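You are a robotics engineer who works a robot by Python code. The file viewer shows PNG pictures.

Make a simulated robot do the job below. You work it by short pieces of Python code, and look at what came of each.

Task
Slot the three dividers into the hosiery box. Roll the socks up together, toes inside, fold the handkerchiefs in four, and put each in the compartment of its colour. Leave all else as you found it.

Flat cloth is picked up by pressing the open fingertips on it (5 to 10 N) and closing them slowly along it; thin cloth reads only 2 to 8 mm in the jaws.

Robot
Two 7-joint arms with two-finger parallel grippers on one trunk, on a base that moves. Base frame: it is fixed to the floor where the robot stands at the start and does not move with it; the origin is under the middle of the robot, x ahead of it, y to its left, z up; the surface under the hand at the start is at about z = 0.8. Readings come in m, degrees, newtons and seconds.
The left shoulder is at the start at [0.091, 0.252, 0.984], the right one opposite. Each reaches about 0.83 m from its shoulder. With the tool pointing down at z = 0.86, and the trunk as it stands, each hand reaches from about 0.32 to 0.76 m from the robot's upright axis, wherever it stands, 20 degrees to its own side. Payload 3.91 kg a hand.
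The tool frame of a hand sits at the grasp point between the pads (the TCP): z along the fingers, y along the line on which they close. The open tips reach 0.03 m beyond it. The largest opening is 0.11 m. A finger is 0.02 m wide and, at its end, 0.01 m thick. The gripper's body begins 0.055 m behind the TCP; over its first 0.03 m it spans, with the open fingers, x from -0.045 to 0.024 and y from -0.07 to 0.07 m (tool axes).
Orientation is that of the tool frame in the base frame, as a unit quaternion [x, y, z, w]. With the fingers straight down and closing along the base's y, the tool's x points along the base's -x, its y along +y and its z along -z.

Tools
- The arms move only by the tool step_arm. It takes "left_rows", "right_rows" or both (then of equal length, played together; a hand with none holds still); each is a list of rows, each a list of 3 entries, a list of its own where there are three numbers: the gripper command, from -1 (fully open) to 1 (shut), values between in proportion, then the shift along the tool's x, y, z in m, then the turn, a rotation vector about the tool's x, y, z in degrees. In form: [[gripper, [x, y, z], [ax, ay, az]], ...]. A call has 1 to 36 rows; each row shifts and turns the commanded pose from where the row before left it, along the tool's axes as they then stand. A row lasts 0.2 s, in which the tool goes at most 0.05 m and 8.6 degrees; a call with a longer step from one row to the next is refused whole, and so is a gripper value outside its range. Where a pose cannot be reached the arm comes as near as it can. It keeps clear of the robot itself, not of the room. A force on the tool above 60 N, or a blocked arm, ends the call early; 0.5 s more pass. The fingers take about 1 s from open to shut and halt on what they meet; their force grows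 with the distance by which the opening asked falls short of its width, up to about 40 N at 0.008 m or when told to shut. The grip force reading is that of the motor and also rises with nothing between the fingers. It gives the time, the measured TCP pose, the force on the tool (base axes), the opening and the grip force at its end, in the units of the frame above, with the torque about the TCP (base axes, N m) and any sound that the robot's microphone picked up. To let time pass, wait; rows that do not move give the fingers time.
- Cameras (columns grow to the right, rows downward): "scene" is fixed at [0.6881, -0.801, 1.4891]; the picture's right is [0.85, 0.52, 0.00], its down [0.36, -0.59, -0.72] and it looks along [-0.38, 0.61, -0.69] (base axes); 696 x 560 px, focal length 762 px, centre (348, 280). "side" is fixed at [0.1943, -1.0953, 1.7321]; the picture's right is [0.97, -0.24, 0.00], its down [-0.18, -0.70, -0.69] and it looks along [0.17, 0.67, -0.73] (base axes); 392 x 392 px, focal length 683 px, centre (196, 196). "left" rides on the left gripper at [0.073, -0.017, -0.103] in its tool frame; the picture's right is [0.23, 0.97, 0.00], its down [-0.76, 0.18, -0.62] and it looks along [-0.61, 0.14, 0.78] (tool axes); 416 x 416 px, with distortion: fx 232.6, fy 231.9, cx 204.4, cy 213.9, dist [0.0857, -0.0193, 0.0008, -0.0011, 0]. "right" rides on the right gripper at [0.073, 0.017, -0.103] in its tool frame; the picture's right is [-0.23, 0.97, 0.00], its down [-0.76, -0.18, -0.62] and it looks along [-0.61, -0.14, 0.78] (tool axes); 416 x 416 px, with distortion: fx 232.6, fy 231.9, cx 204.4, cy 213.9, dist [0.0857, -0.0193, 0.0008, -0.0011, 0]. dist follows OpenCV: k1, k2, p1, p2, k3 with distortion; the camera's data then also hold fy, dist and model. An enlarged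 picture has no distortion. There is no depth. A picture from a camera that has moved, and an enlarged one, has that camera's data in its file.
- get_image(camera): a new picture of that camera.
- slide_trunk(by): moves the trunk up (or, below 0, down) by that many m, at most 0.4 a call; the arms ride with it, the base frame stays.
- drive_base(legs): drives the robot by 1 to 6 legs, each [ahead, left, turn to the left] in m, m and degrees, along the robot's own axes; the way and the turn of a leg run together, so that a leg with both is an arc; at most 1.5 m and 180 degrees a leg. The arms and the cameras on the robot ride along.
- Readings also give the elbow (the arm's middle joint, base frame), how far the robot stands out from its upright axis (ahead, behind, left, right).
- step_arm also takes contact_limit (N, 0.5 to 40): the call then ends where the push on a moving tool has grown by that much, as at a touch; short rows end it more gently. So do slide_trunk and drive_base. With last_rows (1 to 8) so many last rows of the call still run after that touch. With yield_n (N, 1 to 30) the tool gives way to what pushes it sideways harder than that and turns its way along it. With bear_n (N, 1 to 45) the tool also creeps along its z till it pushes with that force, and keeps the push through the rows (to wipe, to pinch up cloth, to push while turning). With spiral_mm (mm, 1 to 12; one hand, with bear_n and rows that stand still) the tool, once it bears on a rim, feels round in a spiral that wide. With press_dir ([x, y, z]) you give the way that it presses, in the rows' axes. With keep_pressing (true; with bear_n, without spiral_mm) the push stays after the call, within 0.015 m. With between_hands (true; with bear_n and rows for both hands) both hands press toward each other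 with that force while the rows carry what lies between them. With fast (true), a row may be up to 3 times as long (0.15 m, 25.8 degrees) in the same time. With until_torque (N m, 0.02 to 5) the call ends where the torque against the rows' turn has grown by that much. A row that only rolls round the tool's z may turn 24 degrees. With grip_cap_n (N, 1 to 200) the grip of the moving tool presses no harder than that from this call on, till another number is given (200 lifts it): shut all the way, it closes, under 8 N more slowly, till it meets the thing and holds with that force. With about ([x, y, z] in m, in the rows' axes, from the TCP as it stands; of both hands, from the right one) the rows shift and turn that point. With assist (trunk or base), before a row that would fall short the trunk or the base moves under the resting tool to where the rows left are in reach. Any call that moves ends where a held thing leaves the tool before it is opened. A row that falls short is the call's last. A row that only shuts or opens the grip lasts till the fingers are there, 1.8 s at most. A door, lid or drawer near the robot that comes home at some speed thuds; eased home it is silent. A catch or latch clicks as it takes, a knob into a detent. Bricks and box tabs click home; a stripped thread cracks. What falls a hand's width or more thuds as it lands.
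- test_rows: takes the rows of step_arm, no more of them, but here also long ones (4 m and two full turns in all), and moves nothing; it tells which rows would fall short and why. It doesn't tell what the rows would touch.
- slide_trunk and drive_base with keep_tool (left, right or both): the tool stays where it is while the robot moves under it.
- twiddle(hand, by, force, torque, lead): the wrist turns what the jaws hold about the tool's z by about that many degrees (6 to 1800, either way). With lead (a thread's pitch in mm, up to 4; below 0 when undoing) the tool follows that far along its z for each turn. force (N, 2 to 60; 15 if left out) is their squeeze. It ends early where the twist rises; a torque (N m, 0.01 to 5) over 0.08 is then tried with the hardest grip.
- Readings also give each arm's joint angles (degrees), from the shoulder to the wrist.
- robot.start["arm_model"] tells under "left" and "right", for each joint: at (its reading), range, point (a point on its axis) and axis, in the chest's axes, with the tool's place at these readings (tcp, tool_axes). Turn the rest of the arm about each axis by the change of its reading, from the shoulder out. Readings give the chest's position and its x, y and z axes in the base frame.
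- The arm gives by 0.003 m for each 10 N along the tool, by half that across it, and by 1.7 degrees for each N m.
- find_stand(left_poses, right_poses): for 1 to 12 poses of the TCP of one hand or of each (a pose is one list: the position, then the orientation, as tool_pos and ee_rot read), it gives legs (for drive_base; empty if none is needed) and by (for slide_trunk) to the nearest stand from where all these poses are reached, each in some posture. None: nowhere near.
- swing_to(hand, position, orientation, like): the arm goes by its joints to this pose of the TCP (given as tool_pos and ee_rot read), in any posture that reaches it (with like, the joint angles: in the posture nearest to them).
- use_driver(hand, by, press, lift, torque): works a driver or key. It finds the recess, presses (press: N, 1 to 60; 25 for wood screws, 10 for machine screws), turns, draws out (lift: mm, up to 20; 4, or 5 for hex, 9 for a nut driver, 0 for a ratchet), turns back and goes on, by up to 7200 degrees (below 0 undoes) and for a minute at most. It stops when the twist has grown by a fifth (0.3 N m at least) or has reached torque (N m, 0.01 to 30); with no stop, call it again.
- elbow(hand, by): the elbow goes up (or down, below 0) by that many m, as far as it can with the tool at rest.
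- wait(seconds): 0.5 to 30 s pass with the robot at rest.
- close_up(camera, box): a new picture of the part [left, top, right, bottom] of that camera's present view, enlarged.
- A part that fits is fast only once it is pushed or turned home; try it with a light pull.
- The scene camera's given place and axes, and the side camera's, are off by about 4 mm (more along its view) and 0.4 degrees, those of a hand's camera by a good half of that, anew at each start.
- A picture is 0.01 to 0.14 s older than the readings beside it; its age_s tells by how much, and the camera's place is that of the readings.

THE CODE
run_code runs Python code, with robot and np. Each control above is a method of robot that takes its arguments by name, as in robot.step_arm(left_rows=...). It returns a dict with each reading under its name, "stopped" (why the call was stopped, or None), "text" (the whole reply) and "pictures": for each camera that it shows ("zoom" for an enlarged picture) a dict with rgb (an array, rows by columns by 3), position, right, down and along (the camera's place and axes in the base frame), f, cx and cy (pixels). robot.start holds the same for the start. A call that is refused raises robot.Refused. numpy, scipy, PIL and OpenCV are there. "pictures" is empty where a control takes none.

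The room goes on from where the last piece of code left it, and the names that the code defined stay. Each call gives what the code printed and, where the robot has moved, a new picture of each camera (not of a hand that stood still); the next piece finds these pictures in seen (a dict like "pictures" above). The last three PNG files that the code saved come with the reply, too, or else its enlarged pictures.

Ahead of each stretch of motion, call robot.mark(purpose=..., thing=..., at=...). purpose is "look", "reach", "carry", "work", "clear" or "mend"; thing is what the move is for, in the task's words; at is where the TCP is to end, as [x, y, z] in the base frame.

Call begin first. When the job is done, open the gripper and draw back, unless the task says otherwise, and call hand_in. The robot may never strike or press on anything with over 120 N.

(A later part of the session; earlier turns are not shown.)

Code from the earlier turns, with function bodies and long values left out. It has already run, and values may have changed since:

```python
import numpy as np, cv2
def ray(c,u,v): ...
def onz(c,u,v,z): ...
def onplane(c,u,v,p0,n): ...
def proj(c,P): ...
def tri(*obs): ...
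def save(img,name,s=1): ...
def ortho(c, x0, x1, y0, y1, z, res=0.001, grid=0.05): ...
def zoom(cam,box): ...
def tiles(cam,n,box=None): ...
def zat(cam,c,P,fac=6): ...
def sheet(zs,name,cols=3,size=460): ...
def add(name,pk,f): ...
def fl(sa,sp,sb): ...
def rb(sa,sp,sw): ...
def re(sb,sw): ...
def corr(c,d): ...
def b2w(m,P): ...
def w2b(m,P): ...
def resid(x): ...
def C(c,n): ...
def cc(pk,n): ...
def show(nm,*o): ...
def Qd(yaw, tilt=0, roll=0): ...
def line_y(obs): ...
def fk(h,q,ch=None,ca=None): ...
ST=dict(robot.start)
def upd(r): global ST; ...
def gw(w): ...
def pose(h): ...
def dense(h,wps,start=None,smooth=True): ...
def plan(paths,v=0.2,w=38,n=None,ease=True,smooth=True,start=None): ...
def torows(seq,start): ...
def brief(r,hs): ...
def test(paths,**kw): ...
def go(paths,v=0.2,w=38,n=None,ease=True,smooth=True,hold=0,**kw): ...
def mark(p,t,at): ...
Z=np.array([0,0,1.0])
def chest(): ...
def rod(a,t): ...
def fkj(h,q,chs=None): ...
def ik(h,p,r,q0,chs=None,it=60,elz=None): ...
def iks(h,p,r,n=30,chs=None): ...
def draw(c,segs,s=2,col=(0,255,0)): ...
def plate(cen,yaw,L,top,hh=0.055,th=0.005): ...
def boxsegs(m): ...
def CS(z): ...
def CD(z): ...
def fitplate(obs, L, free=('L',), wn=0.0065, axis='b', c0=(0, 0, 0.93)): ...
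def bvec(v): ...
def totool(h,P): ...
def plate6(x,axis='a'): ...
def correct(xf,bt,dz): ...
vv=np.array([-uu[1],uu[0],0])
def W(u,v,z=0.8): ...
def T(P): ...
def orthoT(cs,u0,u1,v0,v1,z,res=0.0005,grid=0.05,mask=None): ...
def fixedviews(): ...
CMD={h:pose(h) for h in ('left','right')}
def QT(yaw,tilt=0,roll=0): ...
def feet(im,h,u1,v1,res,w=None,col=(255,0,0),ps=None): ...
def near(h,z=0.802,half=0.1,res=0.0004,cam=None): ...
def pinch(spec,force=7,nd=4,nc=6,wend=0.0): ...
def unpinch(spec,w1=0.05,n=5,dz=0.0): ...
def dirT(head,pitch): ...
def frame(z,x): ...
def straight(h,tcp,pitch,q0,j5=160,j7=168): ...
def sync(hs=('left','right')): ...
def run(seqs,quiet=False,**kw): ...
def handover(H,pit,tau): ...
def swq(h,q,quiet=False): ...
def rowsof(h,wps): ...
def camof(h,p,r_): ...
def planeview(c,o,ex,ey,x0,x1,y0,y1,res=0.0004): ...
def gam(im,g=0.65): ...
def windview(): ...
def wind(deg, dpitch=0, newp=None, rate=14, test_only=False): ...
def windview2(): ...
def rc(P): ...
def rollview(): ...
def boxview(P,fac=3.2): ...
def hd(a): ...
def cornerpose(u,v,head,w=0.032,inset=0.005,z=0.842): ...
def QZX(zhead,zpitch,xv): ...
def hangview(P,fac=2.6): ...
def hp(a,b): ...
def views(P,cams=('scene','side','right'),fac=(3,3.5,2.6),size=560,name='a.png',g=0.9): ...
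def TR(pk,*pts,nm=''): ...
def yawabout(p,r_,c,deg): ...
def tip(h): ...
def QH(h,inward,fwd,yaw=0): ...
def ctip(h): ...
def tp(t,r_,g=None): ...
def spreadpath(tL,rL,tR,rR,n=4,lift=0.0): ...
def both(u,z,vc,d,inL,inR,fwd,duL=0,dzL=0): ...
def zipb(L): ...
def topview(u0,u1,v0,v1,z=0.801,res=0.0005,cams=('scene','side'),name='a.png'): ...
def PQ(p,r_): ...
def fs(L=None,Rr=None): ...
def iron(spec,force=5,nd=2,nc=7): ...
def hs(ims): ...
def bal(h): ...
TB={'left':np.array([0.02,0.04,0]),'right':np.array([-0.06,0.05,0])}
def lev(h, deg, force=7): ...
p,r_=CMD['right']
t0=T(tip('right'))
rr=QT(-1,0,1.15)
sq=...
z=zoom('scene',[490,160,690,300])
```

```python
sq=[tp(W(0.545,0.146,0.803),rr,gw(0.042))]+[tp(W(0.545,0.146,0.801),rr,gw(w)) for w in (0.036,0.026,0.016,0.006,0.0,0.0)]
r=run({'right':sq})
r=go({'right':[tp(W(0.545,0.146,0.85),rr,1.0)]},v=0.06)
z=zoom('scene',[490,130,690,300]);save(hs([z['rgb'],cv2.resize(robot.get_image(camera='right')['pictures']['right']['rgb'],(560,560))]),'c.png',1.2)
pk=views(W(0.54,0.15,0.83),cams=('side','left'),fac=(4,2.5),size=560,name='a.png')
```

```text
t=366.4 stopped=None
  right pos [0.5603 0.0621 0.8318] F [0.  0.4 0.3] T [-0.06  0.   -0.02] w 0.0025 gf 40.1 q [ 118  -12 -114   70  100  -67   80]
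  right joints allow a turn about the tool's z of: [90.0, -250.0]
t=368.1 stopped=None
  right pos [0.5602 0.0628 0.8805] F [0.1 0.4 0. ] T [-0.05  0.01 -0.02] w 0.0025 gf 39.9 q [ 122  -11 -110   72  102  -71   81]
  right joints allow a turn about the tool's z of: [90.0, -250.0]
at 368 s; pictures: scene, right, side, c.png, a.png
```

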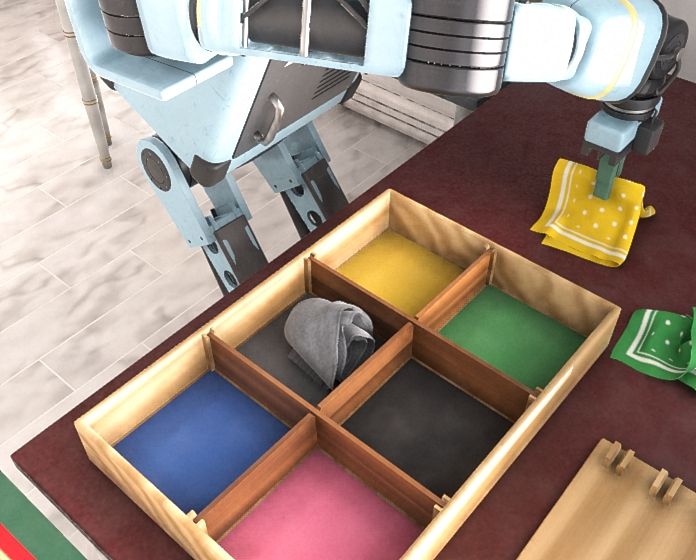

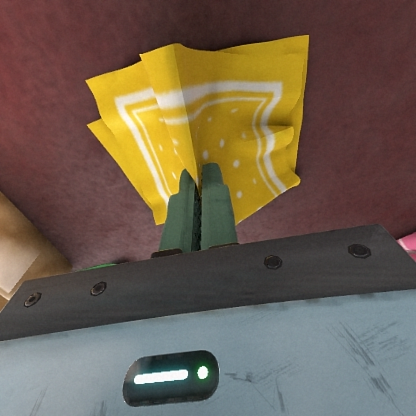

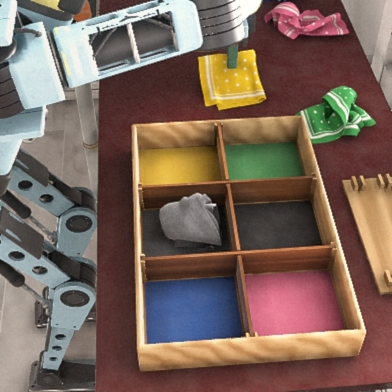

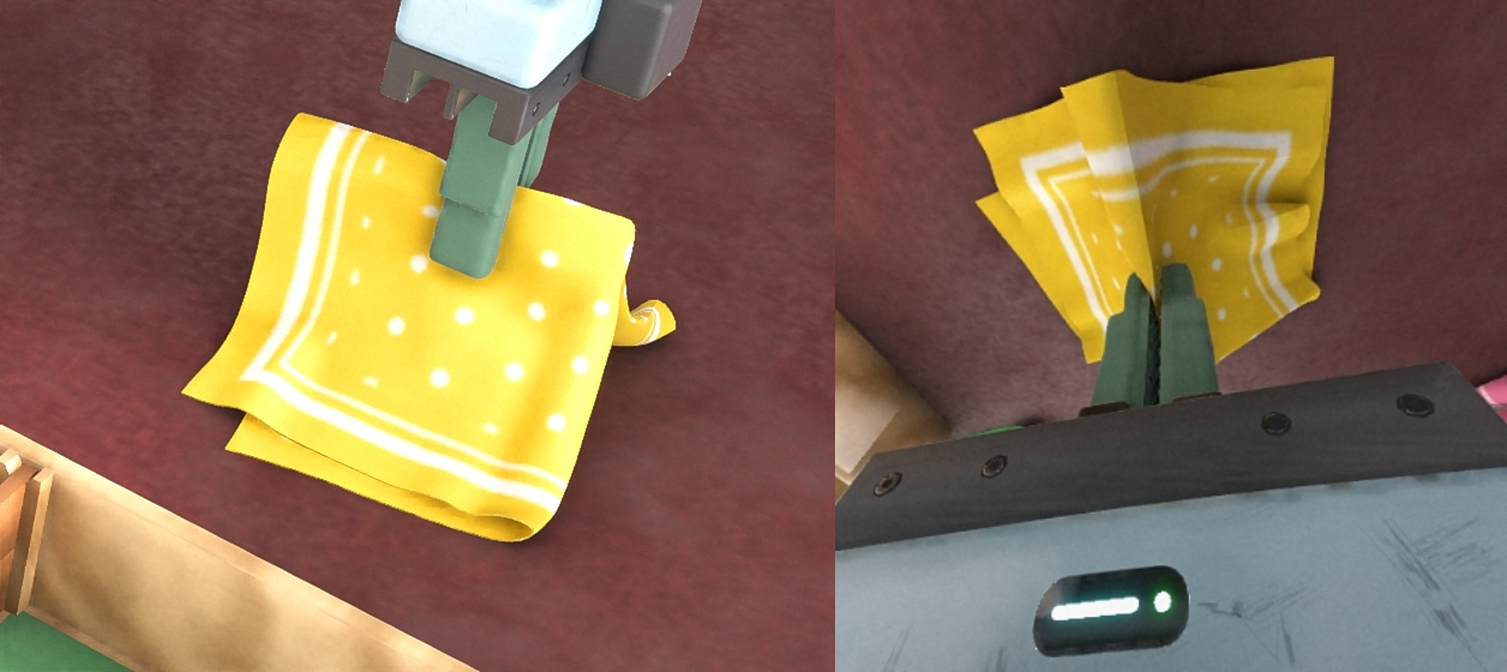

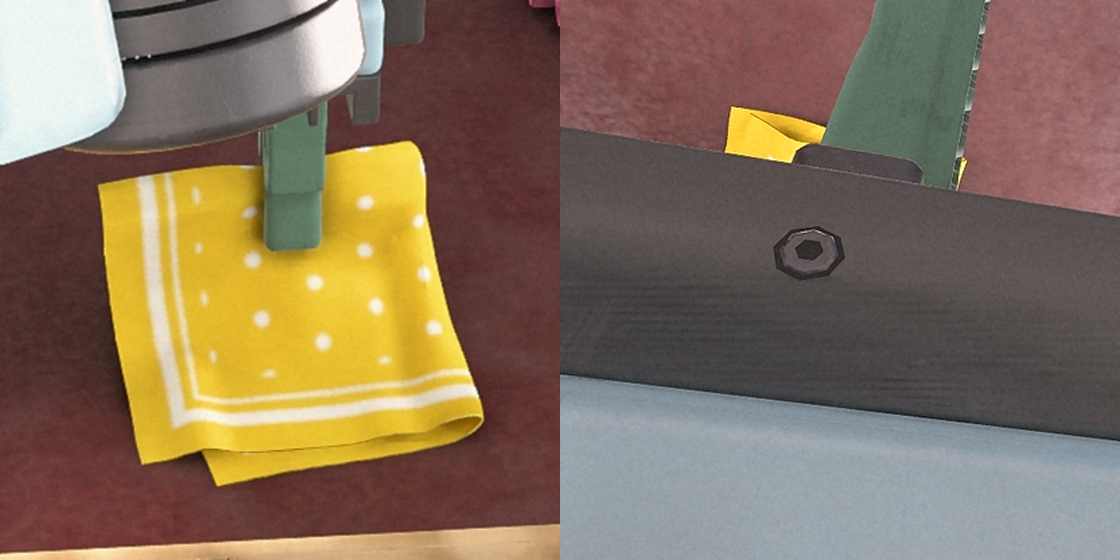

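```python
mark('carry','yellow handkerchief',W(0.42,-0.15,0.85))
rr=QT(-1,0,0)
P=[tp(W(0.535,0.14,0.90),rr,1.0),tp(W(0.48,0.09,0.925),rr,1.0),tp(W(0.422,0.01,0.925),rr,1.0)]
P2=[tp(W(0.422,-0.07,0.91),rr,1.0),tp(W(0.422,-0.10,0.84),rr,1.0),tp(W(0.422,-0.15,0.82),QT(-1,0,15),1.0)]
t_=test({'right':P+P2});print(t_)
```

```text
every row is in reach
at 368 s; pictures: scene, side
```

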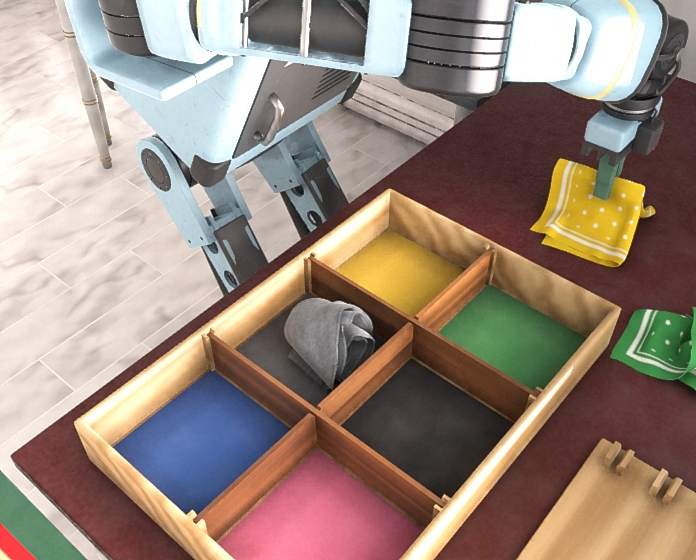

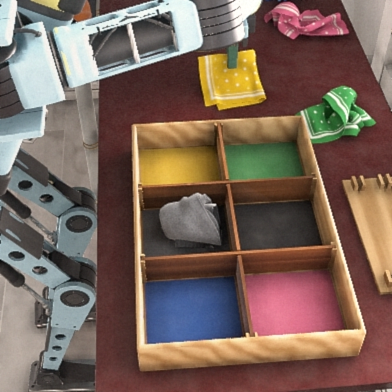

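```python
r=go({'right':P},v=0.12)
pk=views(W(0.42,0.01,0.89),cams=('scene','side','right'),fac=(4,4,1.6),size=560,name='a.png')
```

```text
t=371.0 stopped=None
  right pos [ 0.4191 -0.0532  0.9562] F [0.  0.5 0. ] T [-0.07  0.   -0.01] w 0.0025 gf 39.6 q [ 138   13 -107  120  103  -69  103]
  right joints allow a turn about the tool's z of: [90.0, -270.0]
at 372 s; pictures: scene, right, side, a.png
```

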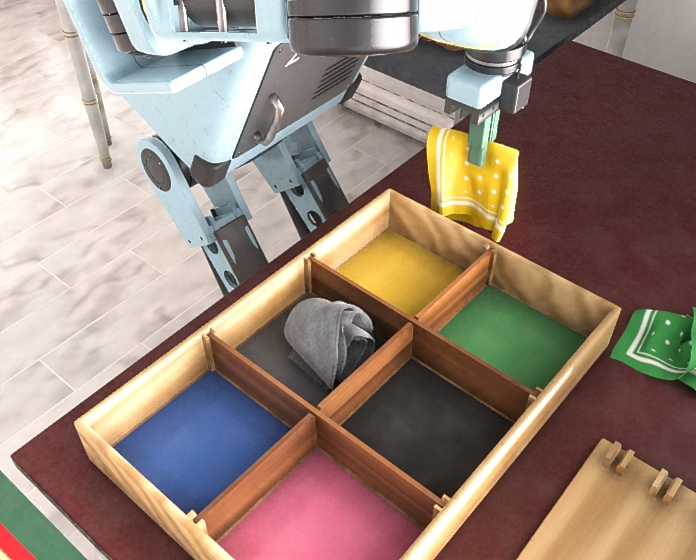

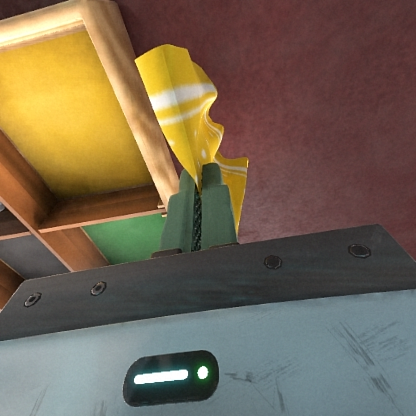

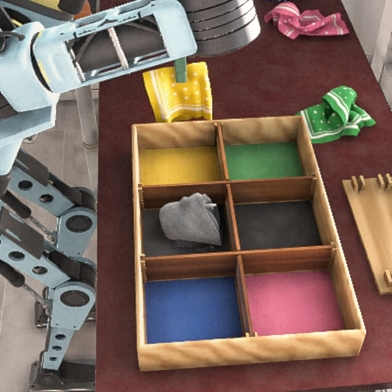

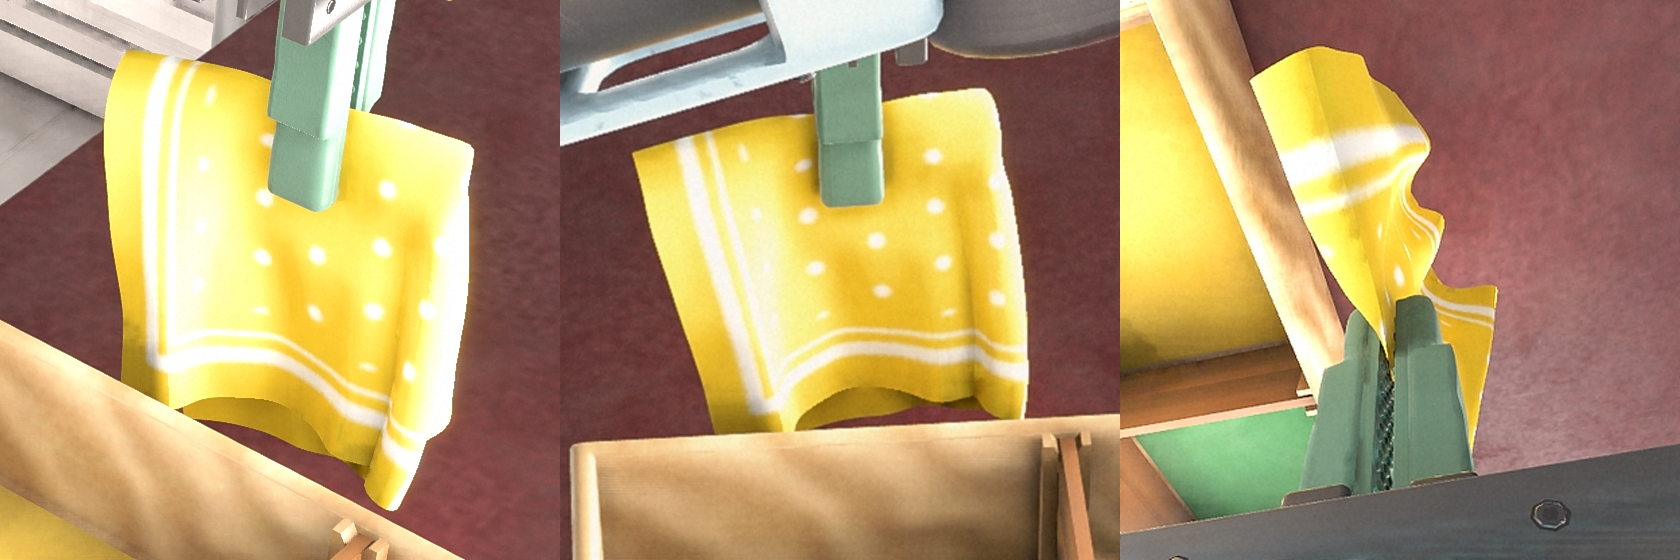

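```python
U=0.4215
P2=[tp(W(U,-0.035,0.915),QT(-1,0,0),1.0),tp(W(U,-0.07,0.893),QT(-1,0,2),1.0),tp(W(U,-0.095,0.855),QT(-1,0,4),1.0),tp(W(U,-0.118,0.828),QT(-1,0,6),1.0),tp(W(U,-0.138,0.82),QT(-1,0,8),1.0),tp(W(U,-0.152,0.818),QT(-1,0,8),1.0)]
r=go({'right':P2},v=0.07,w=20)
pk=views(W(0.41,-0.11,0.83),cams=('scene','side','right'),fac=(3.5,4,1.1),size=560,name='a.png')
```

```text
t=375.6 stopped=None
  right pos [ 0.3924 -0.2173  0.8488] F [0.2 0.9 0.7] T [-0.12  0.04 -0.02] w 0.0025 gf 40.2 q [ 128   48 -124  136   76  -59   90]
  right joints allow a turn about the tool's z of: [80.0, -270.0]
at 376 s; pictures: scene, right, side, a.png
```

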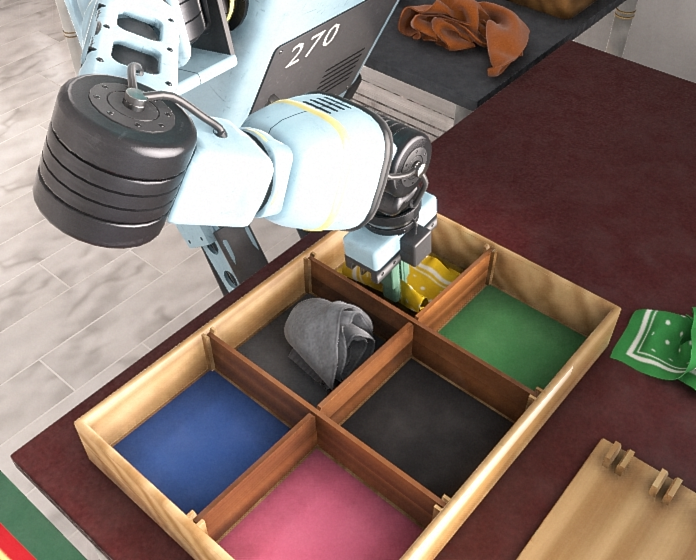

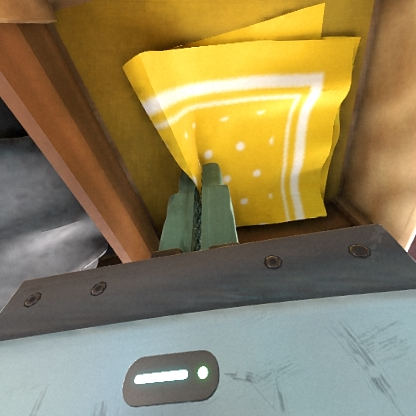

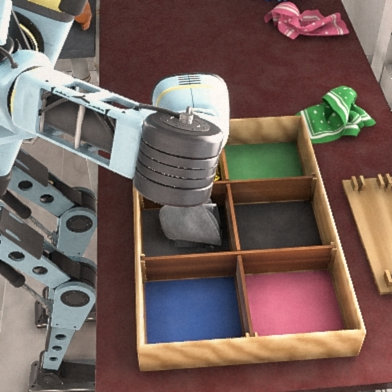

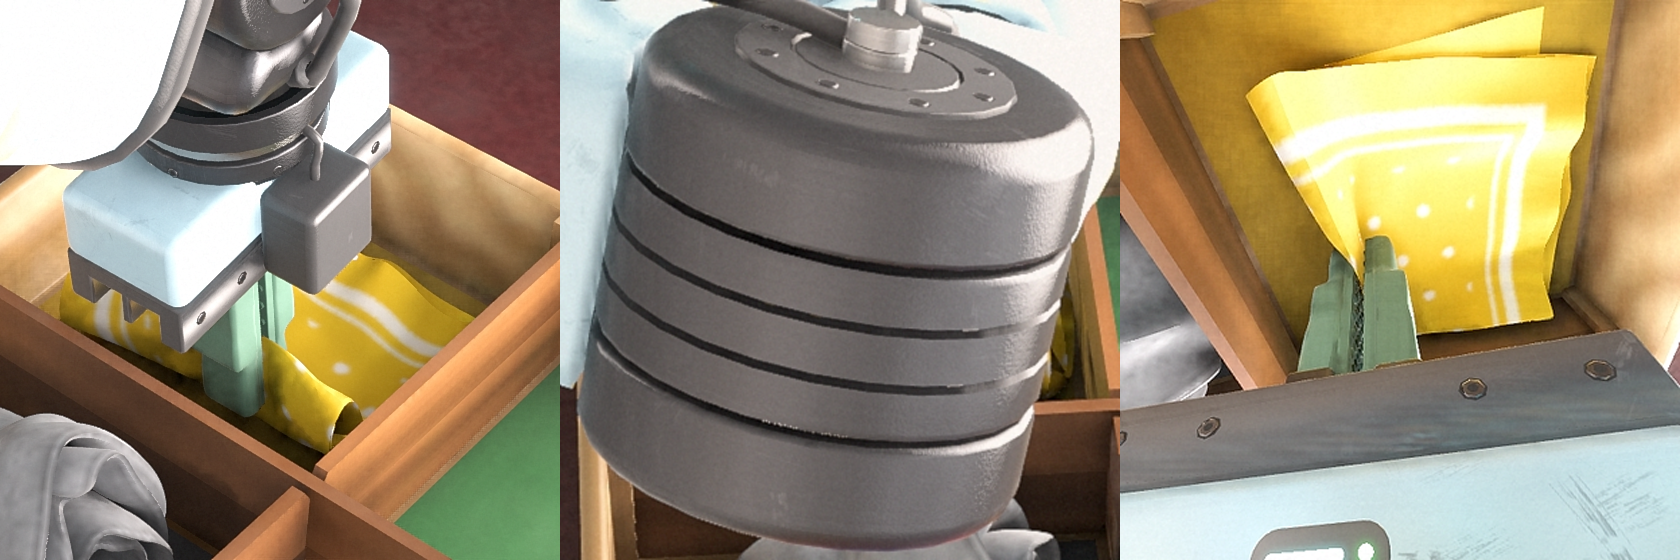

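```python
mark('clear','yellow handkerchief',W(0.42,-0.17,0.95))
r8=QT(-1,0,8)
sq=[tp(W(U,-0.154,0.818),r8,gw(0.012)),tp(W(U,-0.157,0.819),r8,gw(0.022)),tp(W(U,-0.160,0.825),QT(-1,0,7),gw(0.023)),tp(W(U,-0.166,0.835),QT(-1,0,6),gw(0.023)),tp(W(U,-0.17,0.85),QT(-1,0,4),gw(0.023)),tp(W(U,-0.17,0.872),QT(-1,0,2),gw(0.023)),tp(W(U+0.004,-0.164,0.89),QT(-1,0,0),gw(0.023)),tp(W(U+0.008,-0.158,0.90),QT(-1,0,0),gw(0.023))]
r=run({'right':sq})
pk=views(W(0.41,-0.12,0.83),cams=('scene','right'),fac=(4,1.3),size=700,name='a.png')
save(near('right',0.81,0.11,0.0003),'b.png')
```

```text
t=377.6 stopped=None
  right pos [ 0.4012 -0.2199  0.9317] F [-0.1  0.3  0.2] T [-0.05  0.   -0.02] w 0.0225 gf 0.0 q [ 139   44 -118  136   93  -71   88]
  right joints allow a turn about the tool's z of: [80.0, -260.0]
at 378 s; pictures: scene, right, side, a.png, b.png
```

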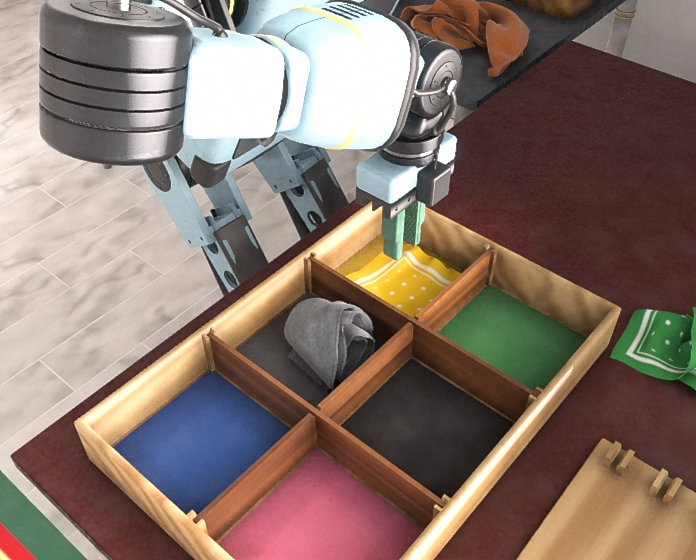

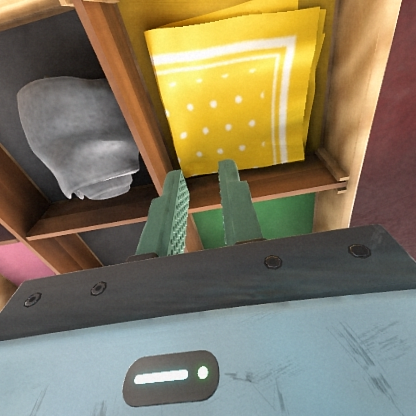

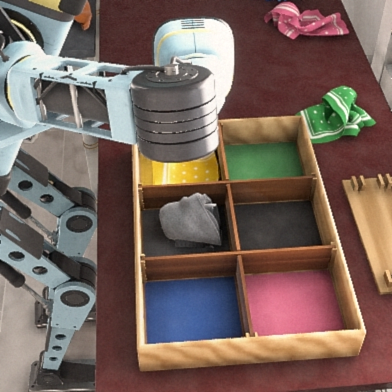

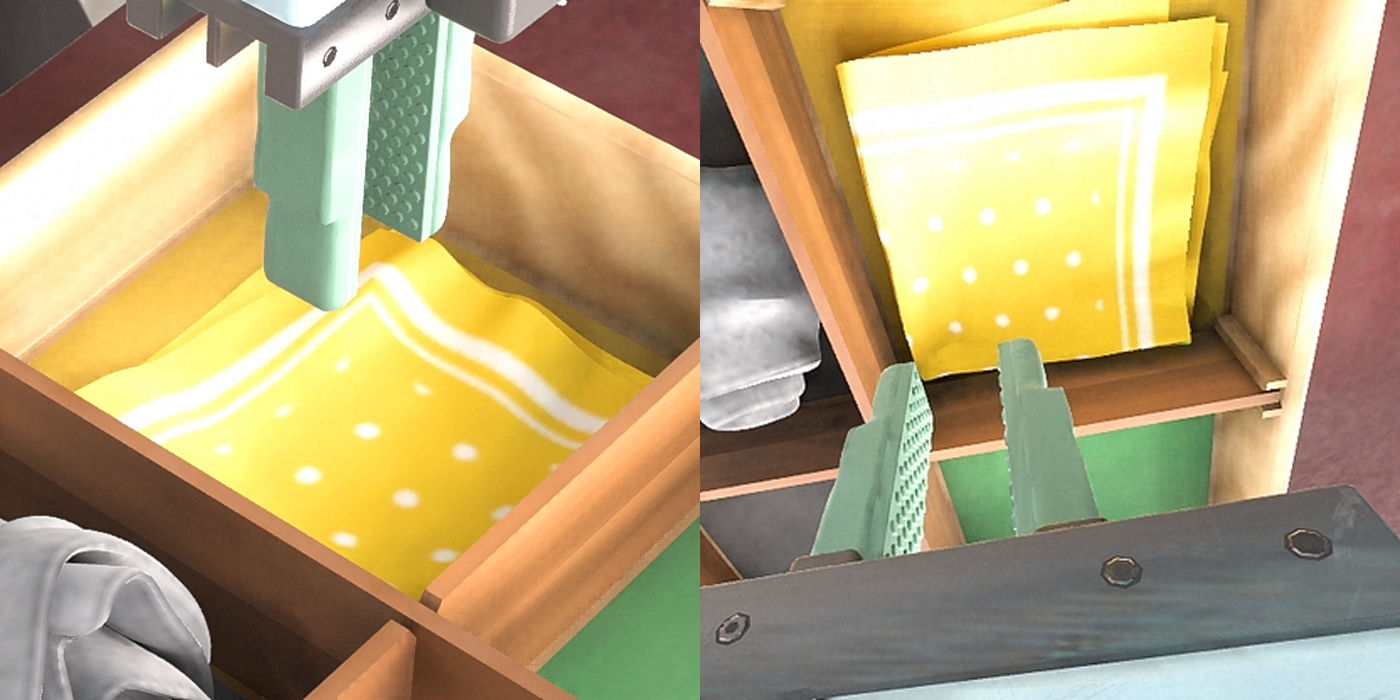

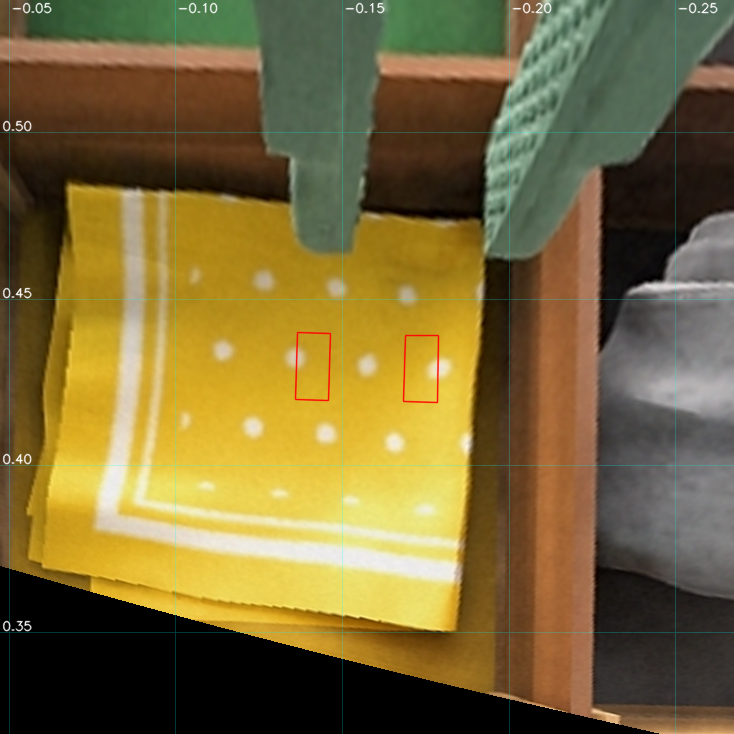

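```python
pk=views(W(0.42,-0.28,0.85),cams=('scene','side','right'),fac=(5,5,2.4),size=560,name='a.png')
pk2=views(W(0.75,0.38,0.82),cams=('side','left'),fac=(4,2.4),size=760,name='b.png')
```

```text
at 378 s; pictures: a.png, b.png
```

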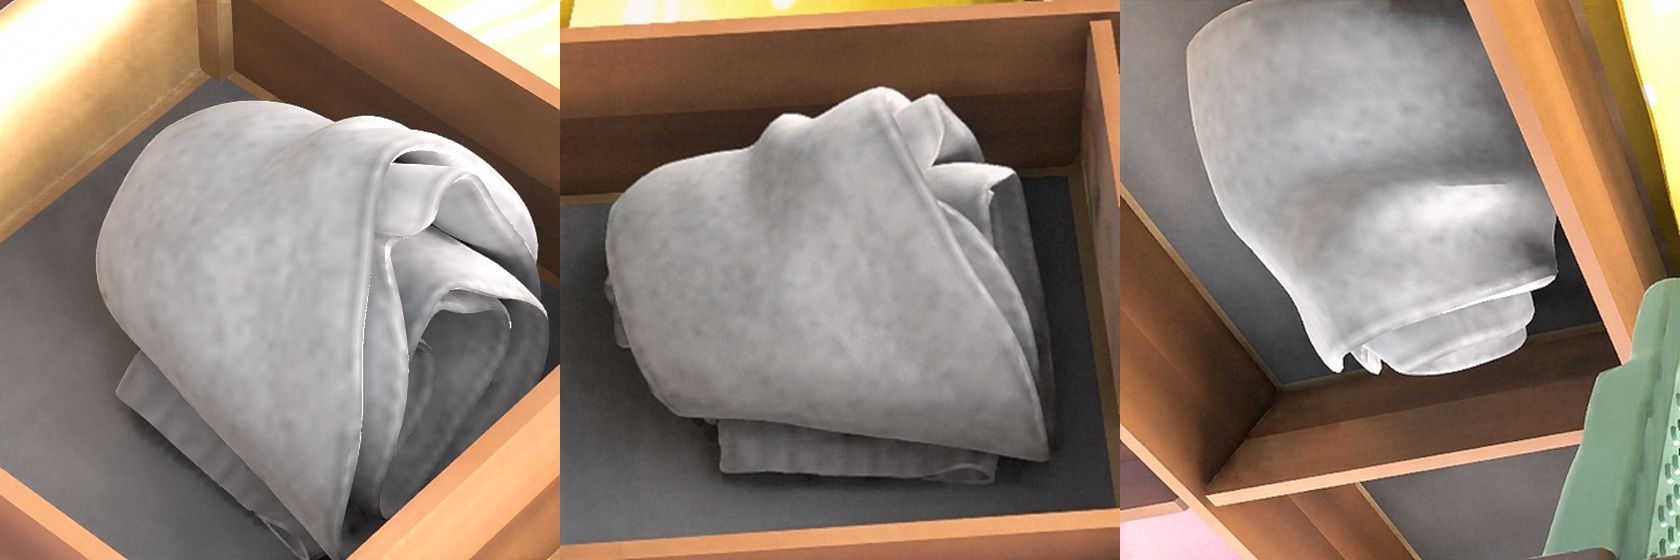

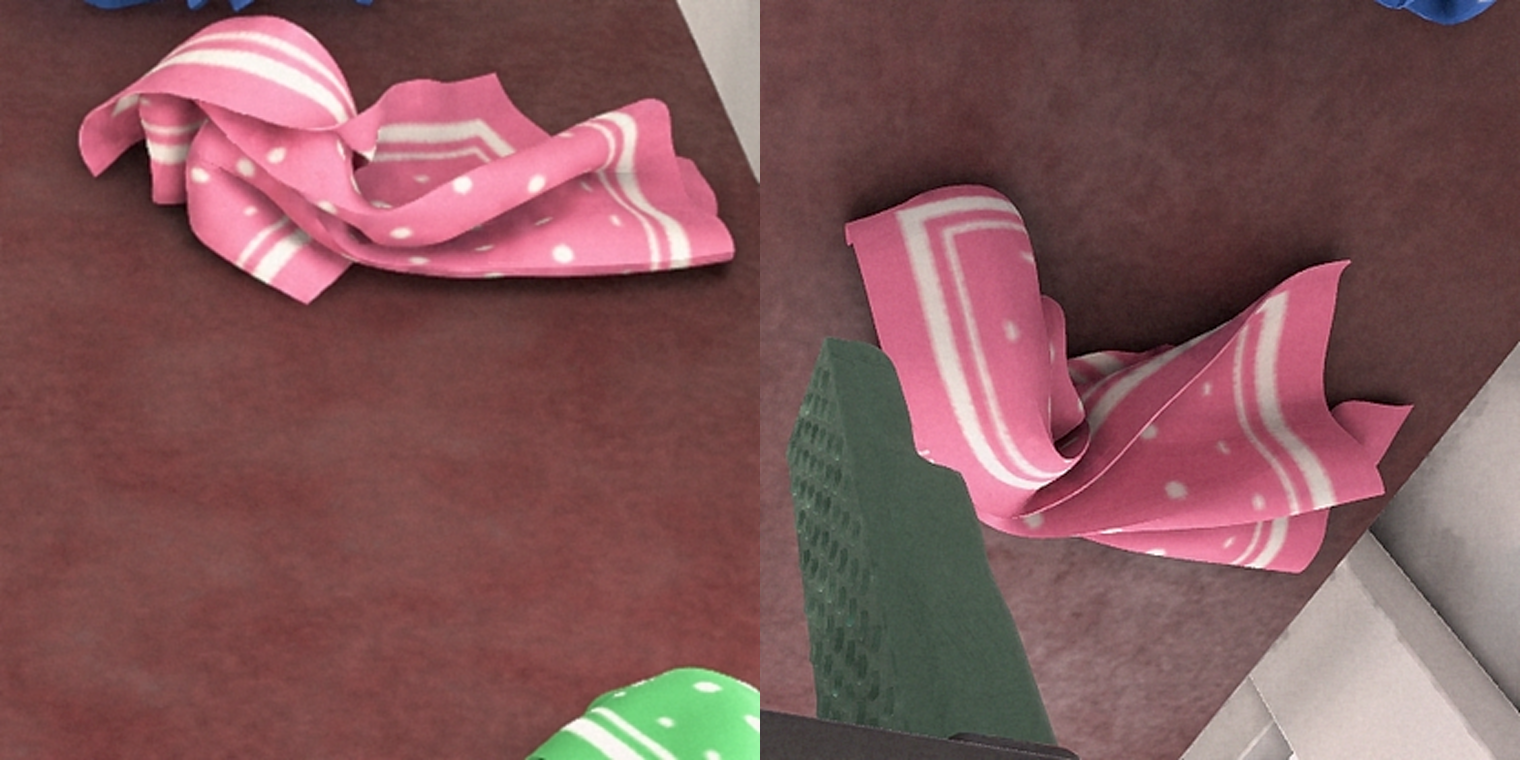

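```python
TR(pk,(405,146),(882,90),nm='peak');TR(pk,(118,390),(720,470),nm='cuff near');TR(pk,(335,560),(1047,460),nm='low far');TR(pk,(455,175),(930,97),nm='peak2')
TR(pk2,(494,74),(1349,261),nm='flat corner');TR(pk2,(96,177),(850,245),nm='near corner');TR(pk2,(685,158),(1412,406),nm='far corner')
save(orthoT([pk2.zs[1]],0.62,0.9,0.28,0.5,0.803,0.0004),'a.png')
```

```text
peak [ 0.4329 -0.2515  0.8822] [0.0019, 0.0019]
cuff near [ 0.3884 -0.3021  0.8085] [0.0002, 0.0002]
low far [ 0.4657 -0.315   0.8211] [0.001, 0.001]
peak2 [ 0.4444 -0.2486  0.8771] [0.0008, 0.0008]
flat corner [0.794  0.4203 0.8086] [0.0024, 0.0024]
near corner [0.661  0.3902 0.7987] [0.0015, 0.0015]
far corner [0.8484 0.3801 0.7996] [0.0024, 0.0024]
at 378 s; pictures: a.png
```

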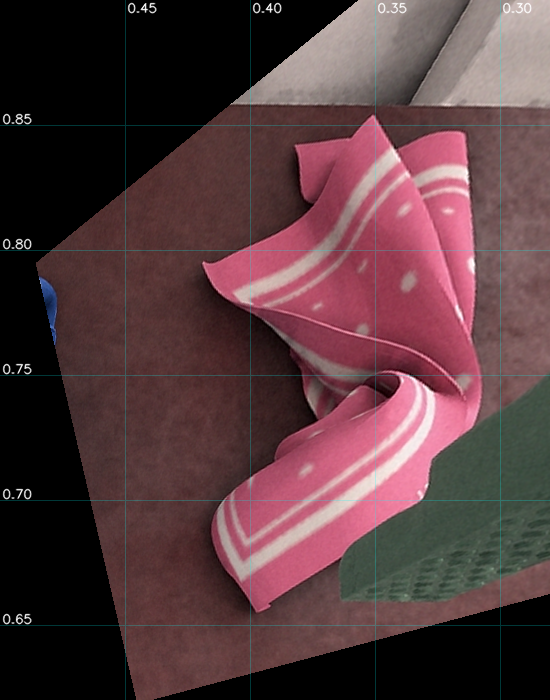

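```python
def curvematch(pk,A,B,nm=''):
    # A: points in one panel; B: polyline in the other
    B=np.array(B,float);D=np.vstack([np.linspace(B[i],B[i+1],25) for i in range(len(B)-1)])
    out=[]
    for a in A:
        res=[tri(pk(*a),pk(*b)) for b in D];e=np.array([x[1][0] for x in res]);i=e.argmin();out.append(res[i][0]);print(nm,a,np.round(D[i]),np.round(T(res[i][0]),3),round(e[i],4))
    return out
_=curvematch(pk2,[(82,130),(105,102),(150,93),(200,102),(280,127),(335,127)],[(848,225),(870,300),(885,350),(920,452),(975,512),(1020,517)],'edge')
_=curvematch(pk2,[(150,72),(200,58),(260,65),(320,100)],[(905,215),(925,300),(950,380),(985,450),(1030,487)],'stripe')
```

```text
edge (82, 130) [855. 250.] [0.658 0.395 0.813] 0.0001
edge (105, 102) [871. 302.] [0.663 0.388 0.828] 0.0
edge (150, 93) [897. 384.] [0.673 0.372 0.84 ] 0.0001
edge (200, 102) [922. 454.] [0.686 0.356 0.846] 0.0001
edge (280, 127) [977. 512.] [0.708 0.341 0.845] 0.0001
edge (335, 127) [1020.  517.] [0.723 0.341 0.843] 0.0019
stripe (150, 72) [930. 317.] [0.677 0.391 0.836] 0.0001
stripe (200, 58) [963. 406.] [0.689 0.375 0.849] 0.0001
stripe (260, 65) [1006.  467.] [0.705 0.363 0.854] 0.0001
stripe (320, 100) [1030.  487.] [0.72  0.353 0.846] 0.002
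at 378 s; pictures: none, as the robot has not moved
```

```python
mark('reach','pink handkerchief',W(0.702,0.364,0.857))
P={'left':[(W(0.68,0.38,0.945),QT(-52),gw(0.062)),(W(0.702,0.364,0.905),QT(-40),gw(0.072)),(W(0.702,0.364,0.857),QT(-40),gw(0.072))],
   'right':[tp(W(0.432,-0.235,0.905),QT(0),gw(0.022)),tp(W(0.434,-0.262,0.89),QT(0),gw(0.02)),tp(W(0.434,-0.263,0.847),QT(0),gw(0.02))]}
t_=test(P);print(t_)
if 'every row' in t_:
    r=go(P,v=0.1)
    pk=views(W(0.42,-0.28,0.85),cams=('scene','right'),fac=(5,1.5),size=560,name='a.png')
    pk2=views(W(0.70,0.36,0.83),cams=('side','left'),fac=(4,1.5),size=700,name='b.png')
```

```text
every row is in reach
t=380.4 stopped=None
  left pos [0.7492 0.254  0.8584] F [ 0.6 -0.3  0.8] T [0.03 0.09 0.  ] w 0.0721 gf 0.0 q [100  39 -75  64  76 -88 -17]
  right pos [ 0.3893 -0.3251  0.8781] F [0.  0.2 0.5] T [-0.03 -0.02 -0.01] w 0.0195 gf 0.2 q [ 132   66 -123  135   81  -72   70]
  left joints allow a turn about the tool's z of: [150.0, -190.0] | right joints allow a turn about the tool's z of: [100.0, -240.0]
at 382 s; pictures: scene, right, left, side, a.png, b.png
```

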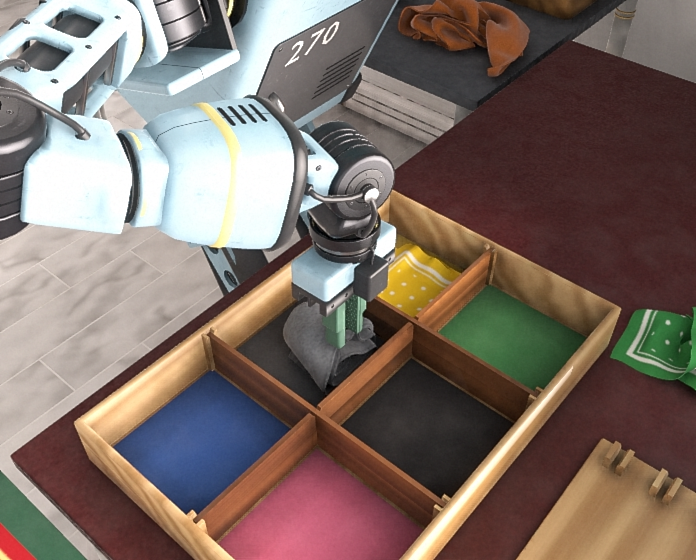

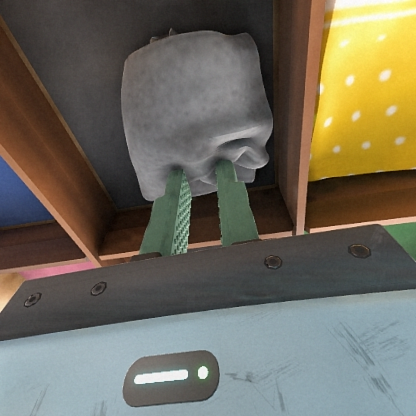

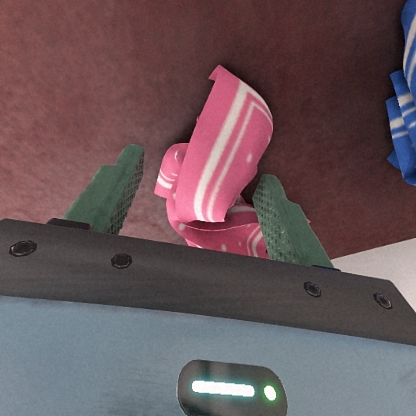

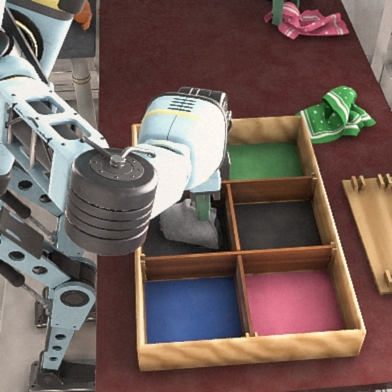

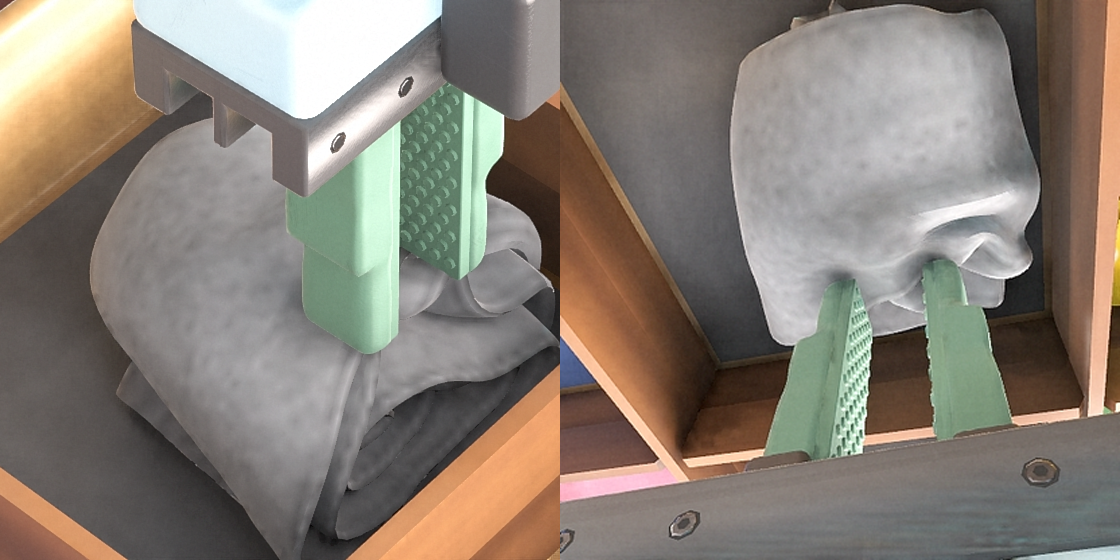

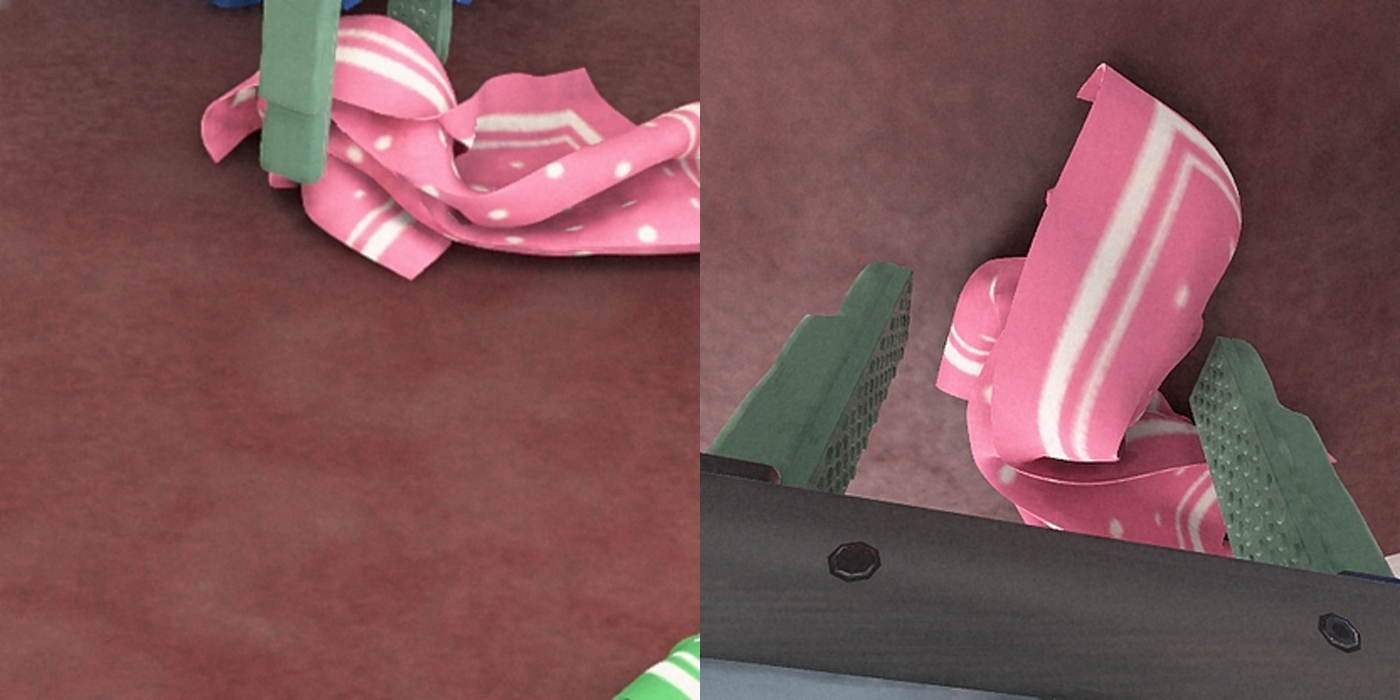

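```python
pl,rl=CMD['left'];pr,rr_=CMD['right']
r=run({'left':[(pl,rl,gw(w)) for w in (0.056,0.04,0.024,0.008,0.0,0.0)],'right':[(pr+Z*dz,rr_,gw(0.02)) for dz in (0.004,0.012,0.024,0.038,0.052,0.066)]})
mark('carry','pink handkerchief',W(0.53,0.16,1.215))
P={'left':[(W(0.695,0.36,0.97),QT(-45),1.0),(W(0.62,0.28,1.13),QZX(-50,-72,vv),1.0),(W(0.53,0.16,1.215),QZX(-50,-55,vv),1.0)],
   'right':[(W(0.45,-0.25,0.985),QT(35),gw(0.025)),(W(0.47,-0.18,1.02),QH('right',35,5,-15),gw(0.03)),(W(0.47,-0.10,1.03),QZX(75,-25,-Z),gw(0.03))]}
t_=test(P);print(t_)
for w_ in P['left']: print(np.round(w_[1].as_matrix().T,2).tolist())
```

```text
t=387.1 stopped=None
  left pos [0.7491 0.2544 0.8586] F [ 0.4 -0.2  0.6] T [0.02 0.07 0.01] w 0.0070 gf 34.7 q [100  39 -75  64  76 -88 -17]
  right pos [ 0.3892 -0.3247  0.9443] F [-0.3  0.2  0. ] T [-0.03 -0.03 -0.01] w 0.0195 gf 0.0 q [ 142   67 -119  137   92  -80   67]
  left joints allow a turn about the tool's z of: [150.0, -190.0] | right joints allow a turn about the tool's z of: [100.0, -240.0]
every row is in reach
[[-0.59, 0.8, 0.0], [0.8, 0.59, 0.0], [0.0, 0.0, -1.0]]
[[0.19, 0.95, -0.23], [0.97, -0.15, 0.2], [0.16, -0.26, -0.95]]
[[0.31, 0.86, -0.4], [0.9, -0.14, 0.41], [0.3, -0.49, -0.82]]
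at 387 s; pictures: scene, right, left, side
```

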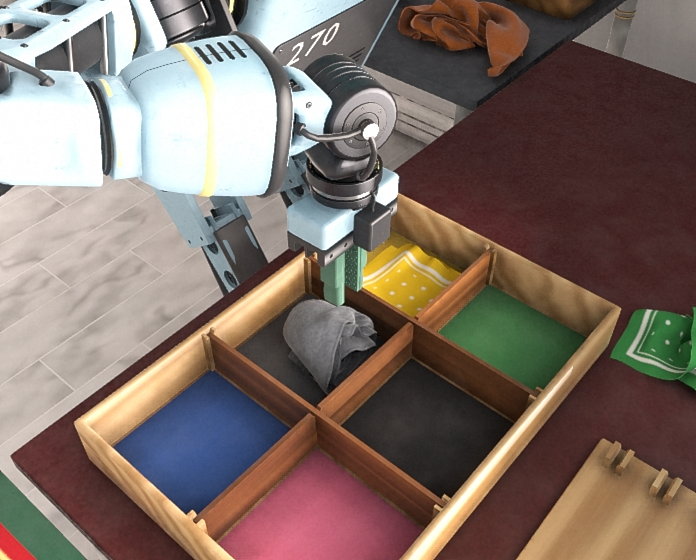

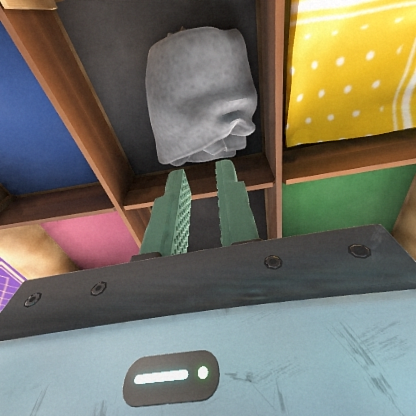

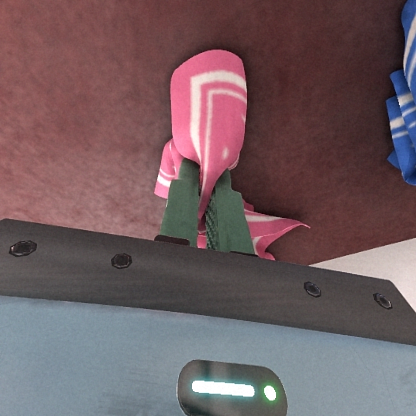

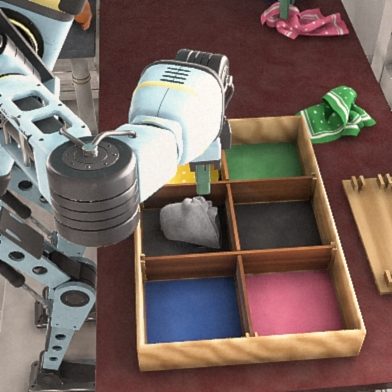

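```python
r=go(P,v=0.18,w=35)
r=upd(robot.wait(seconds=0.8))
pk=views(W(0.53,0.15,1.04),cams=('scene','side','right'),fac=(1.9,1.7,1.1),size=600,name='a.png')
```

```text
t=391.9 stopped=None
  left pos [0.5483 0.0802 1.217 ] F [ 0.8 -0.3  0.6] T [ 0.1   0.12 -0.02] w 0.0072 gf 34.6 q [124  43 -52 115  99 -94 -21]
  right pos [ 0.4501 -0.1691  1.0312] F [1.6 1.7 0.9] T [-0.21  0.14  0.08] w 0.0285 gf 0.1 q [ 127   70 -107  138  108  -19  -23]
  left joints allow a turn about the tool's z of: [150.0, -190.0] | right joints allow a turn about the tool's z of: [240.0, -150.0]
at 393 s; pictures: scene, right, left, side, a.png
```

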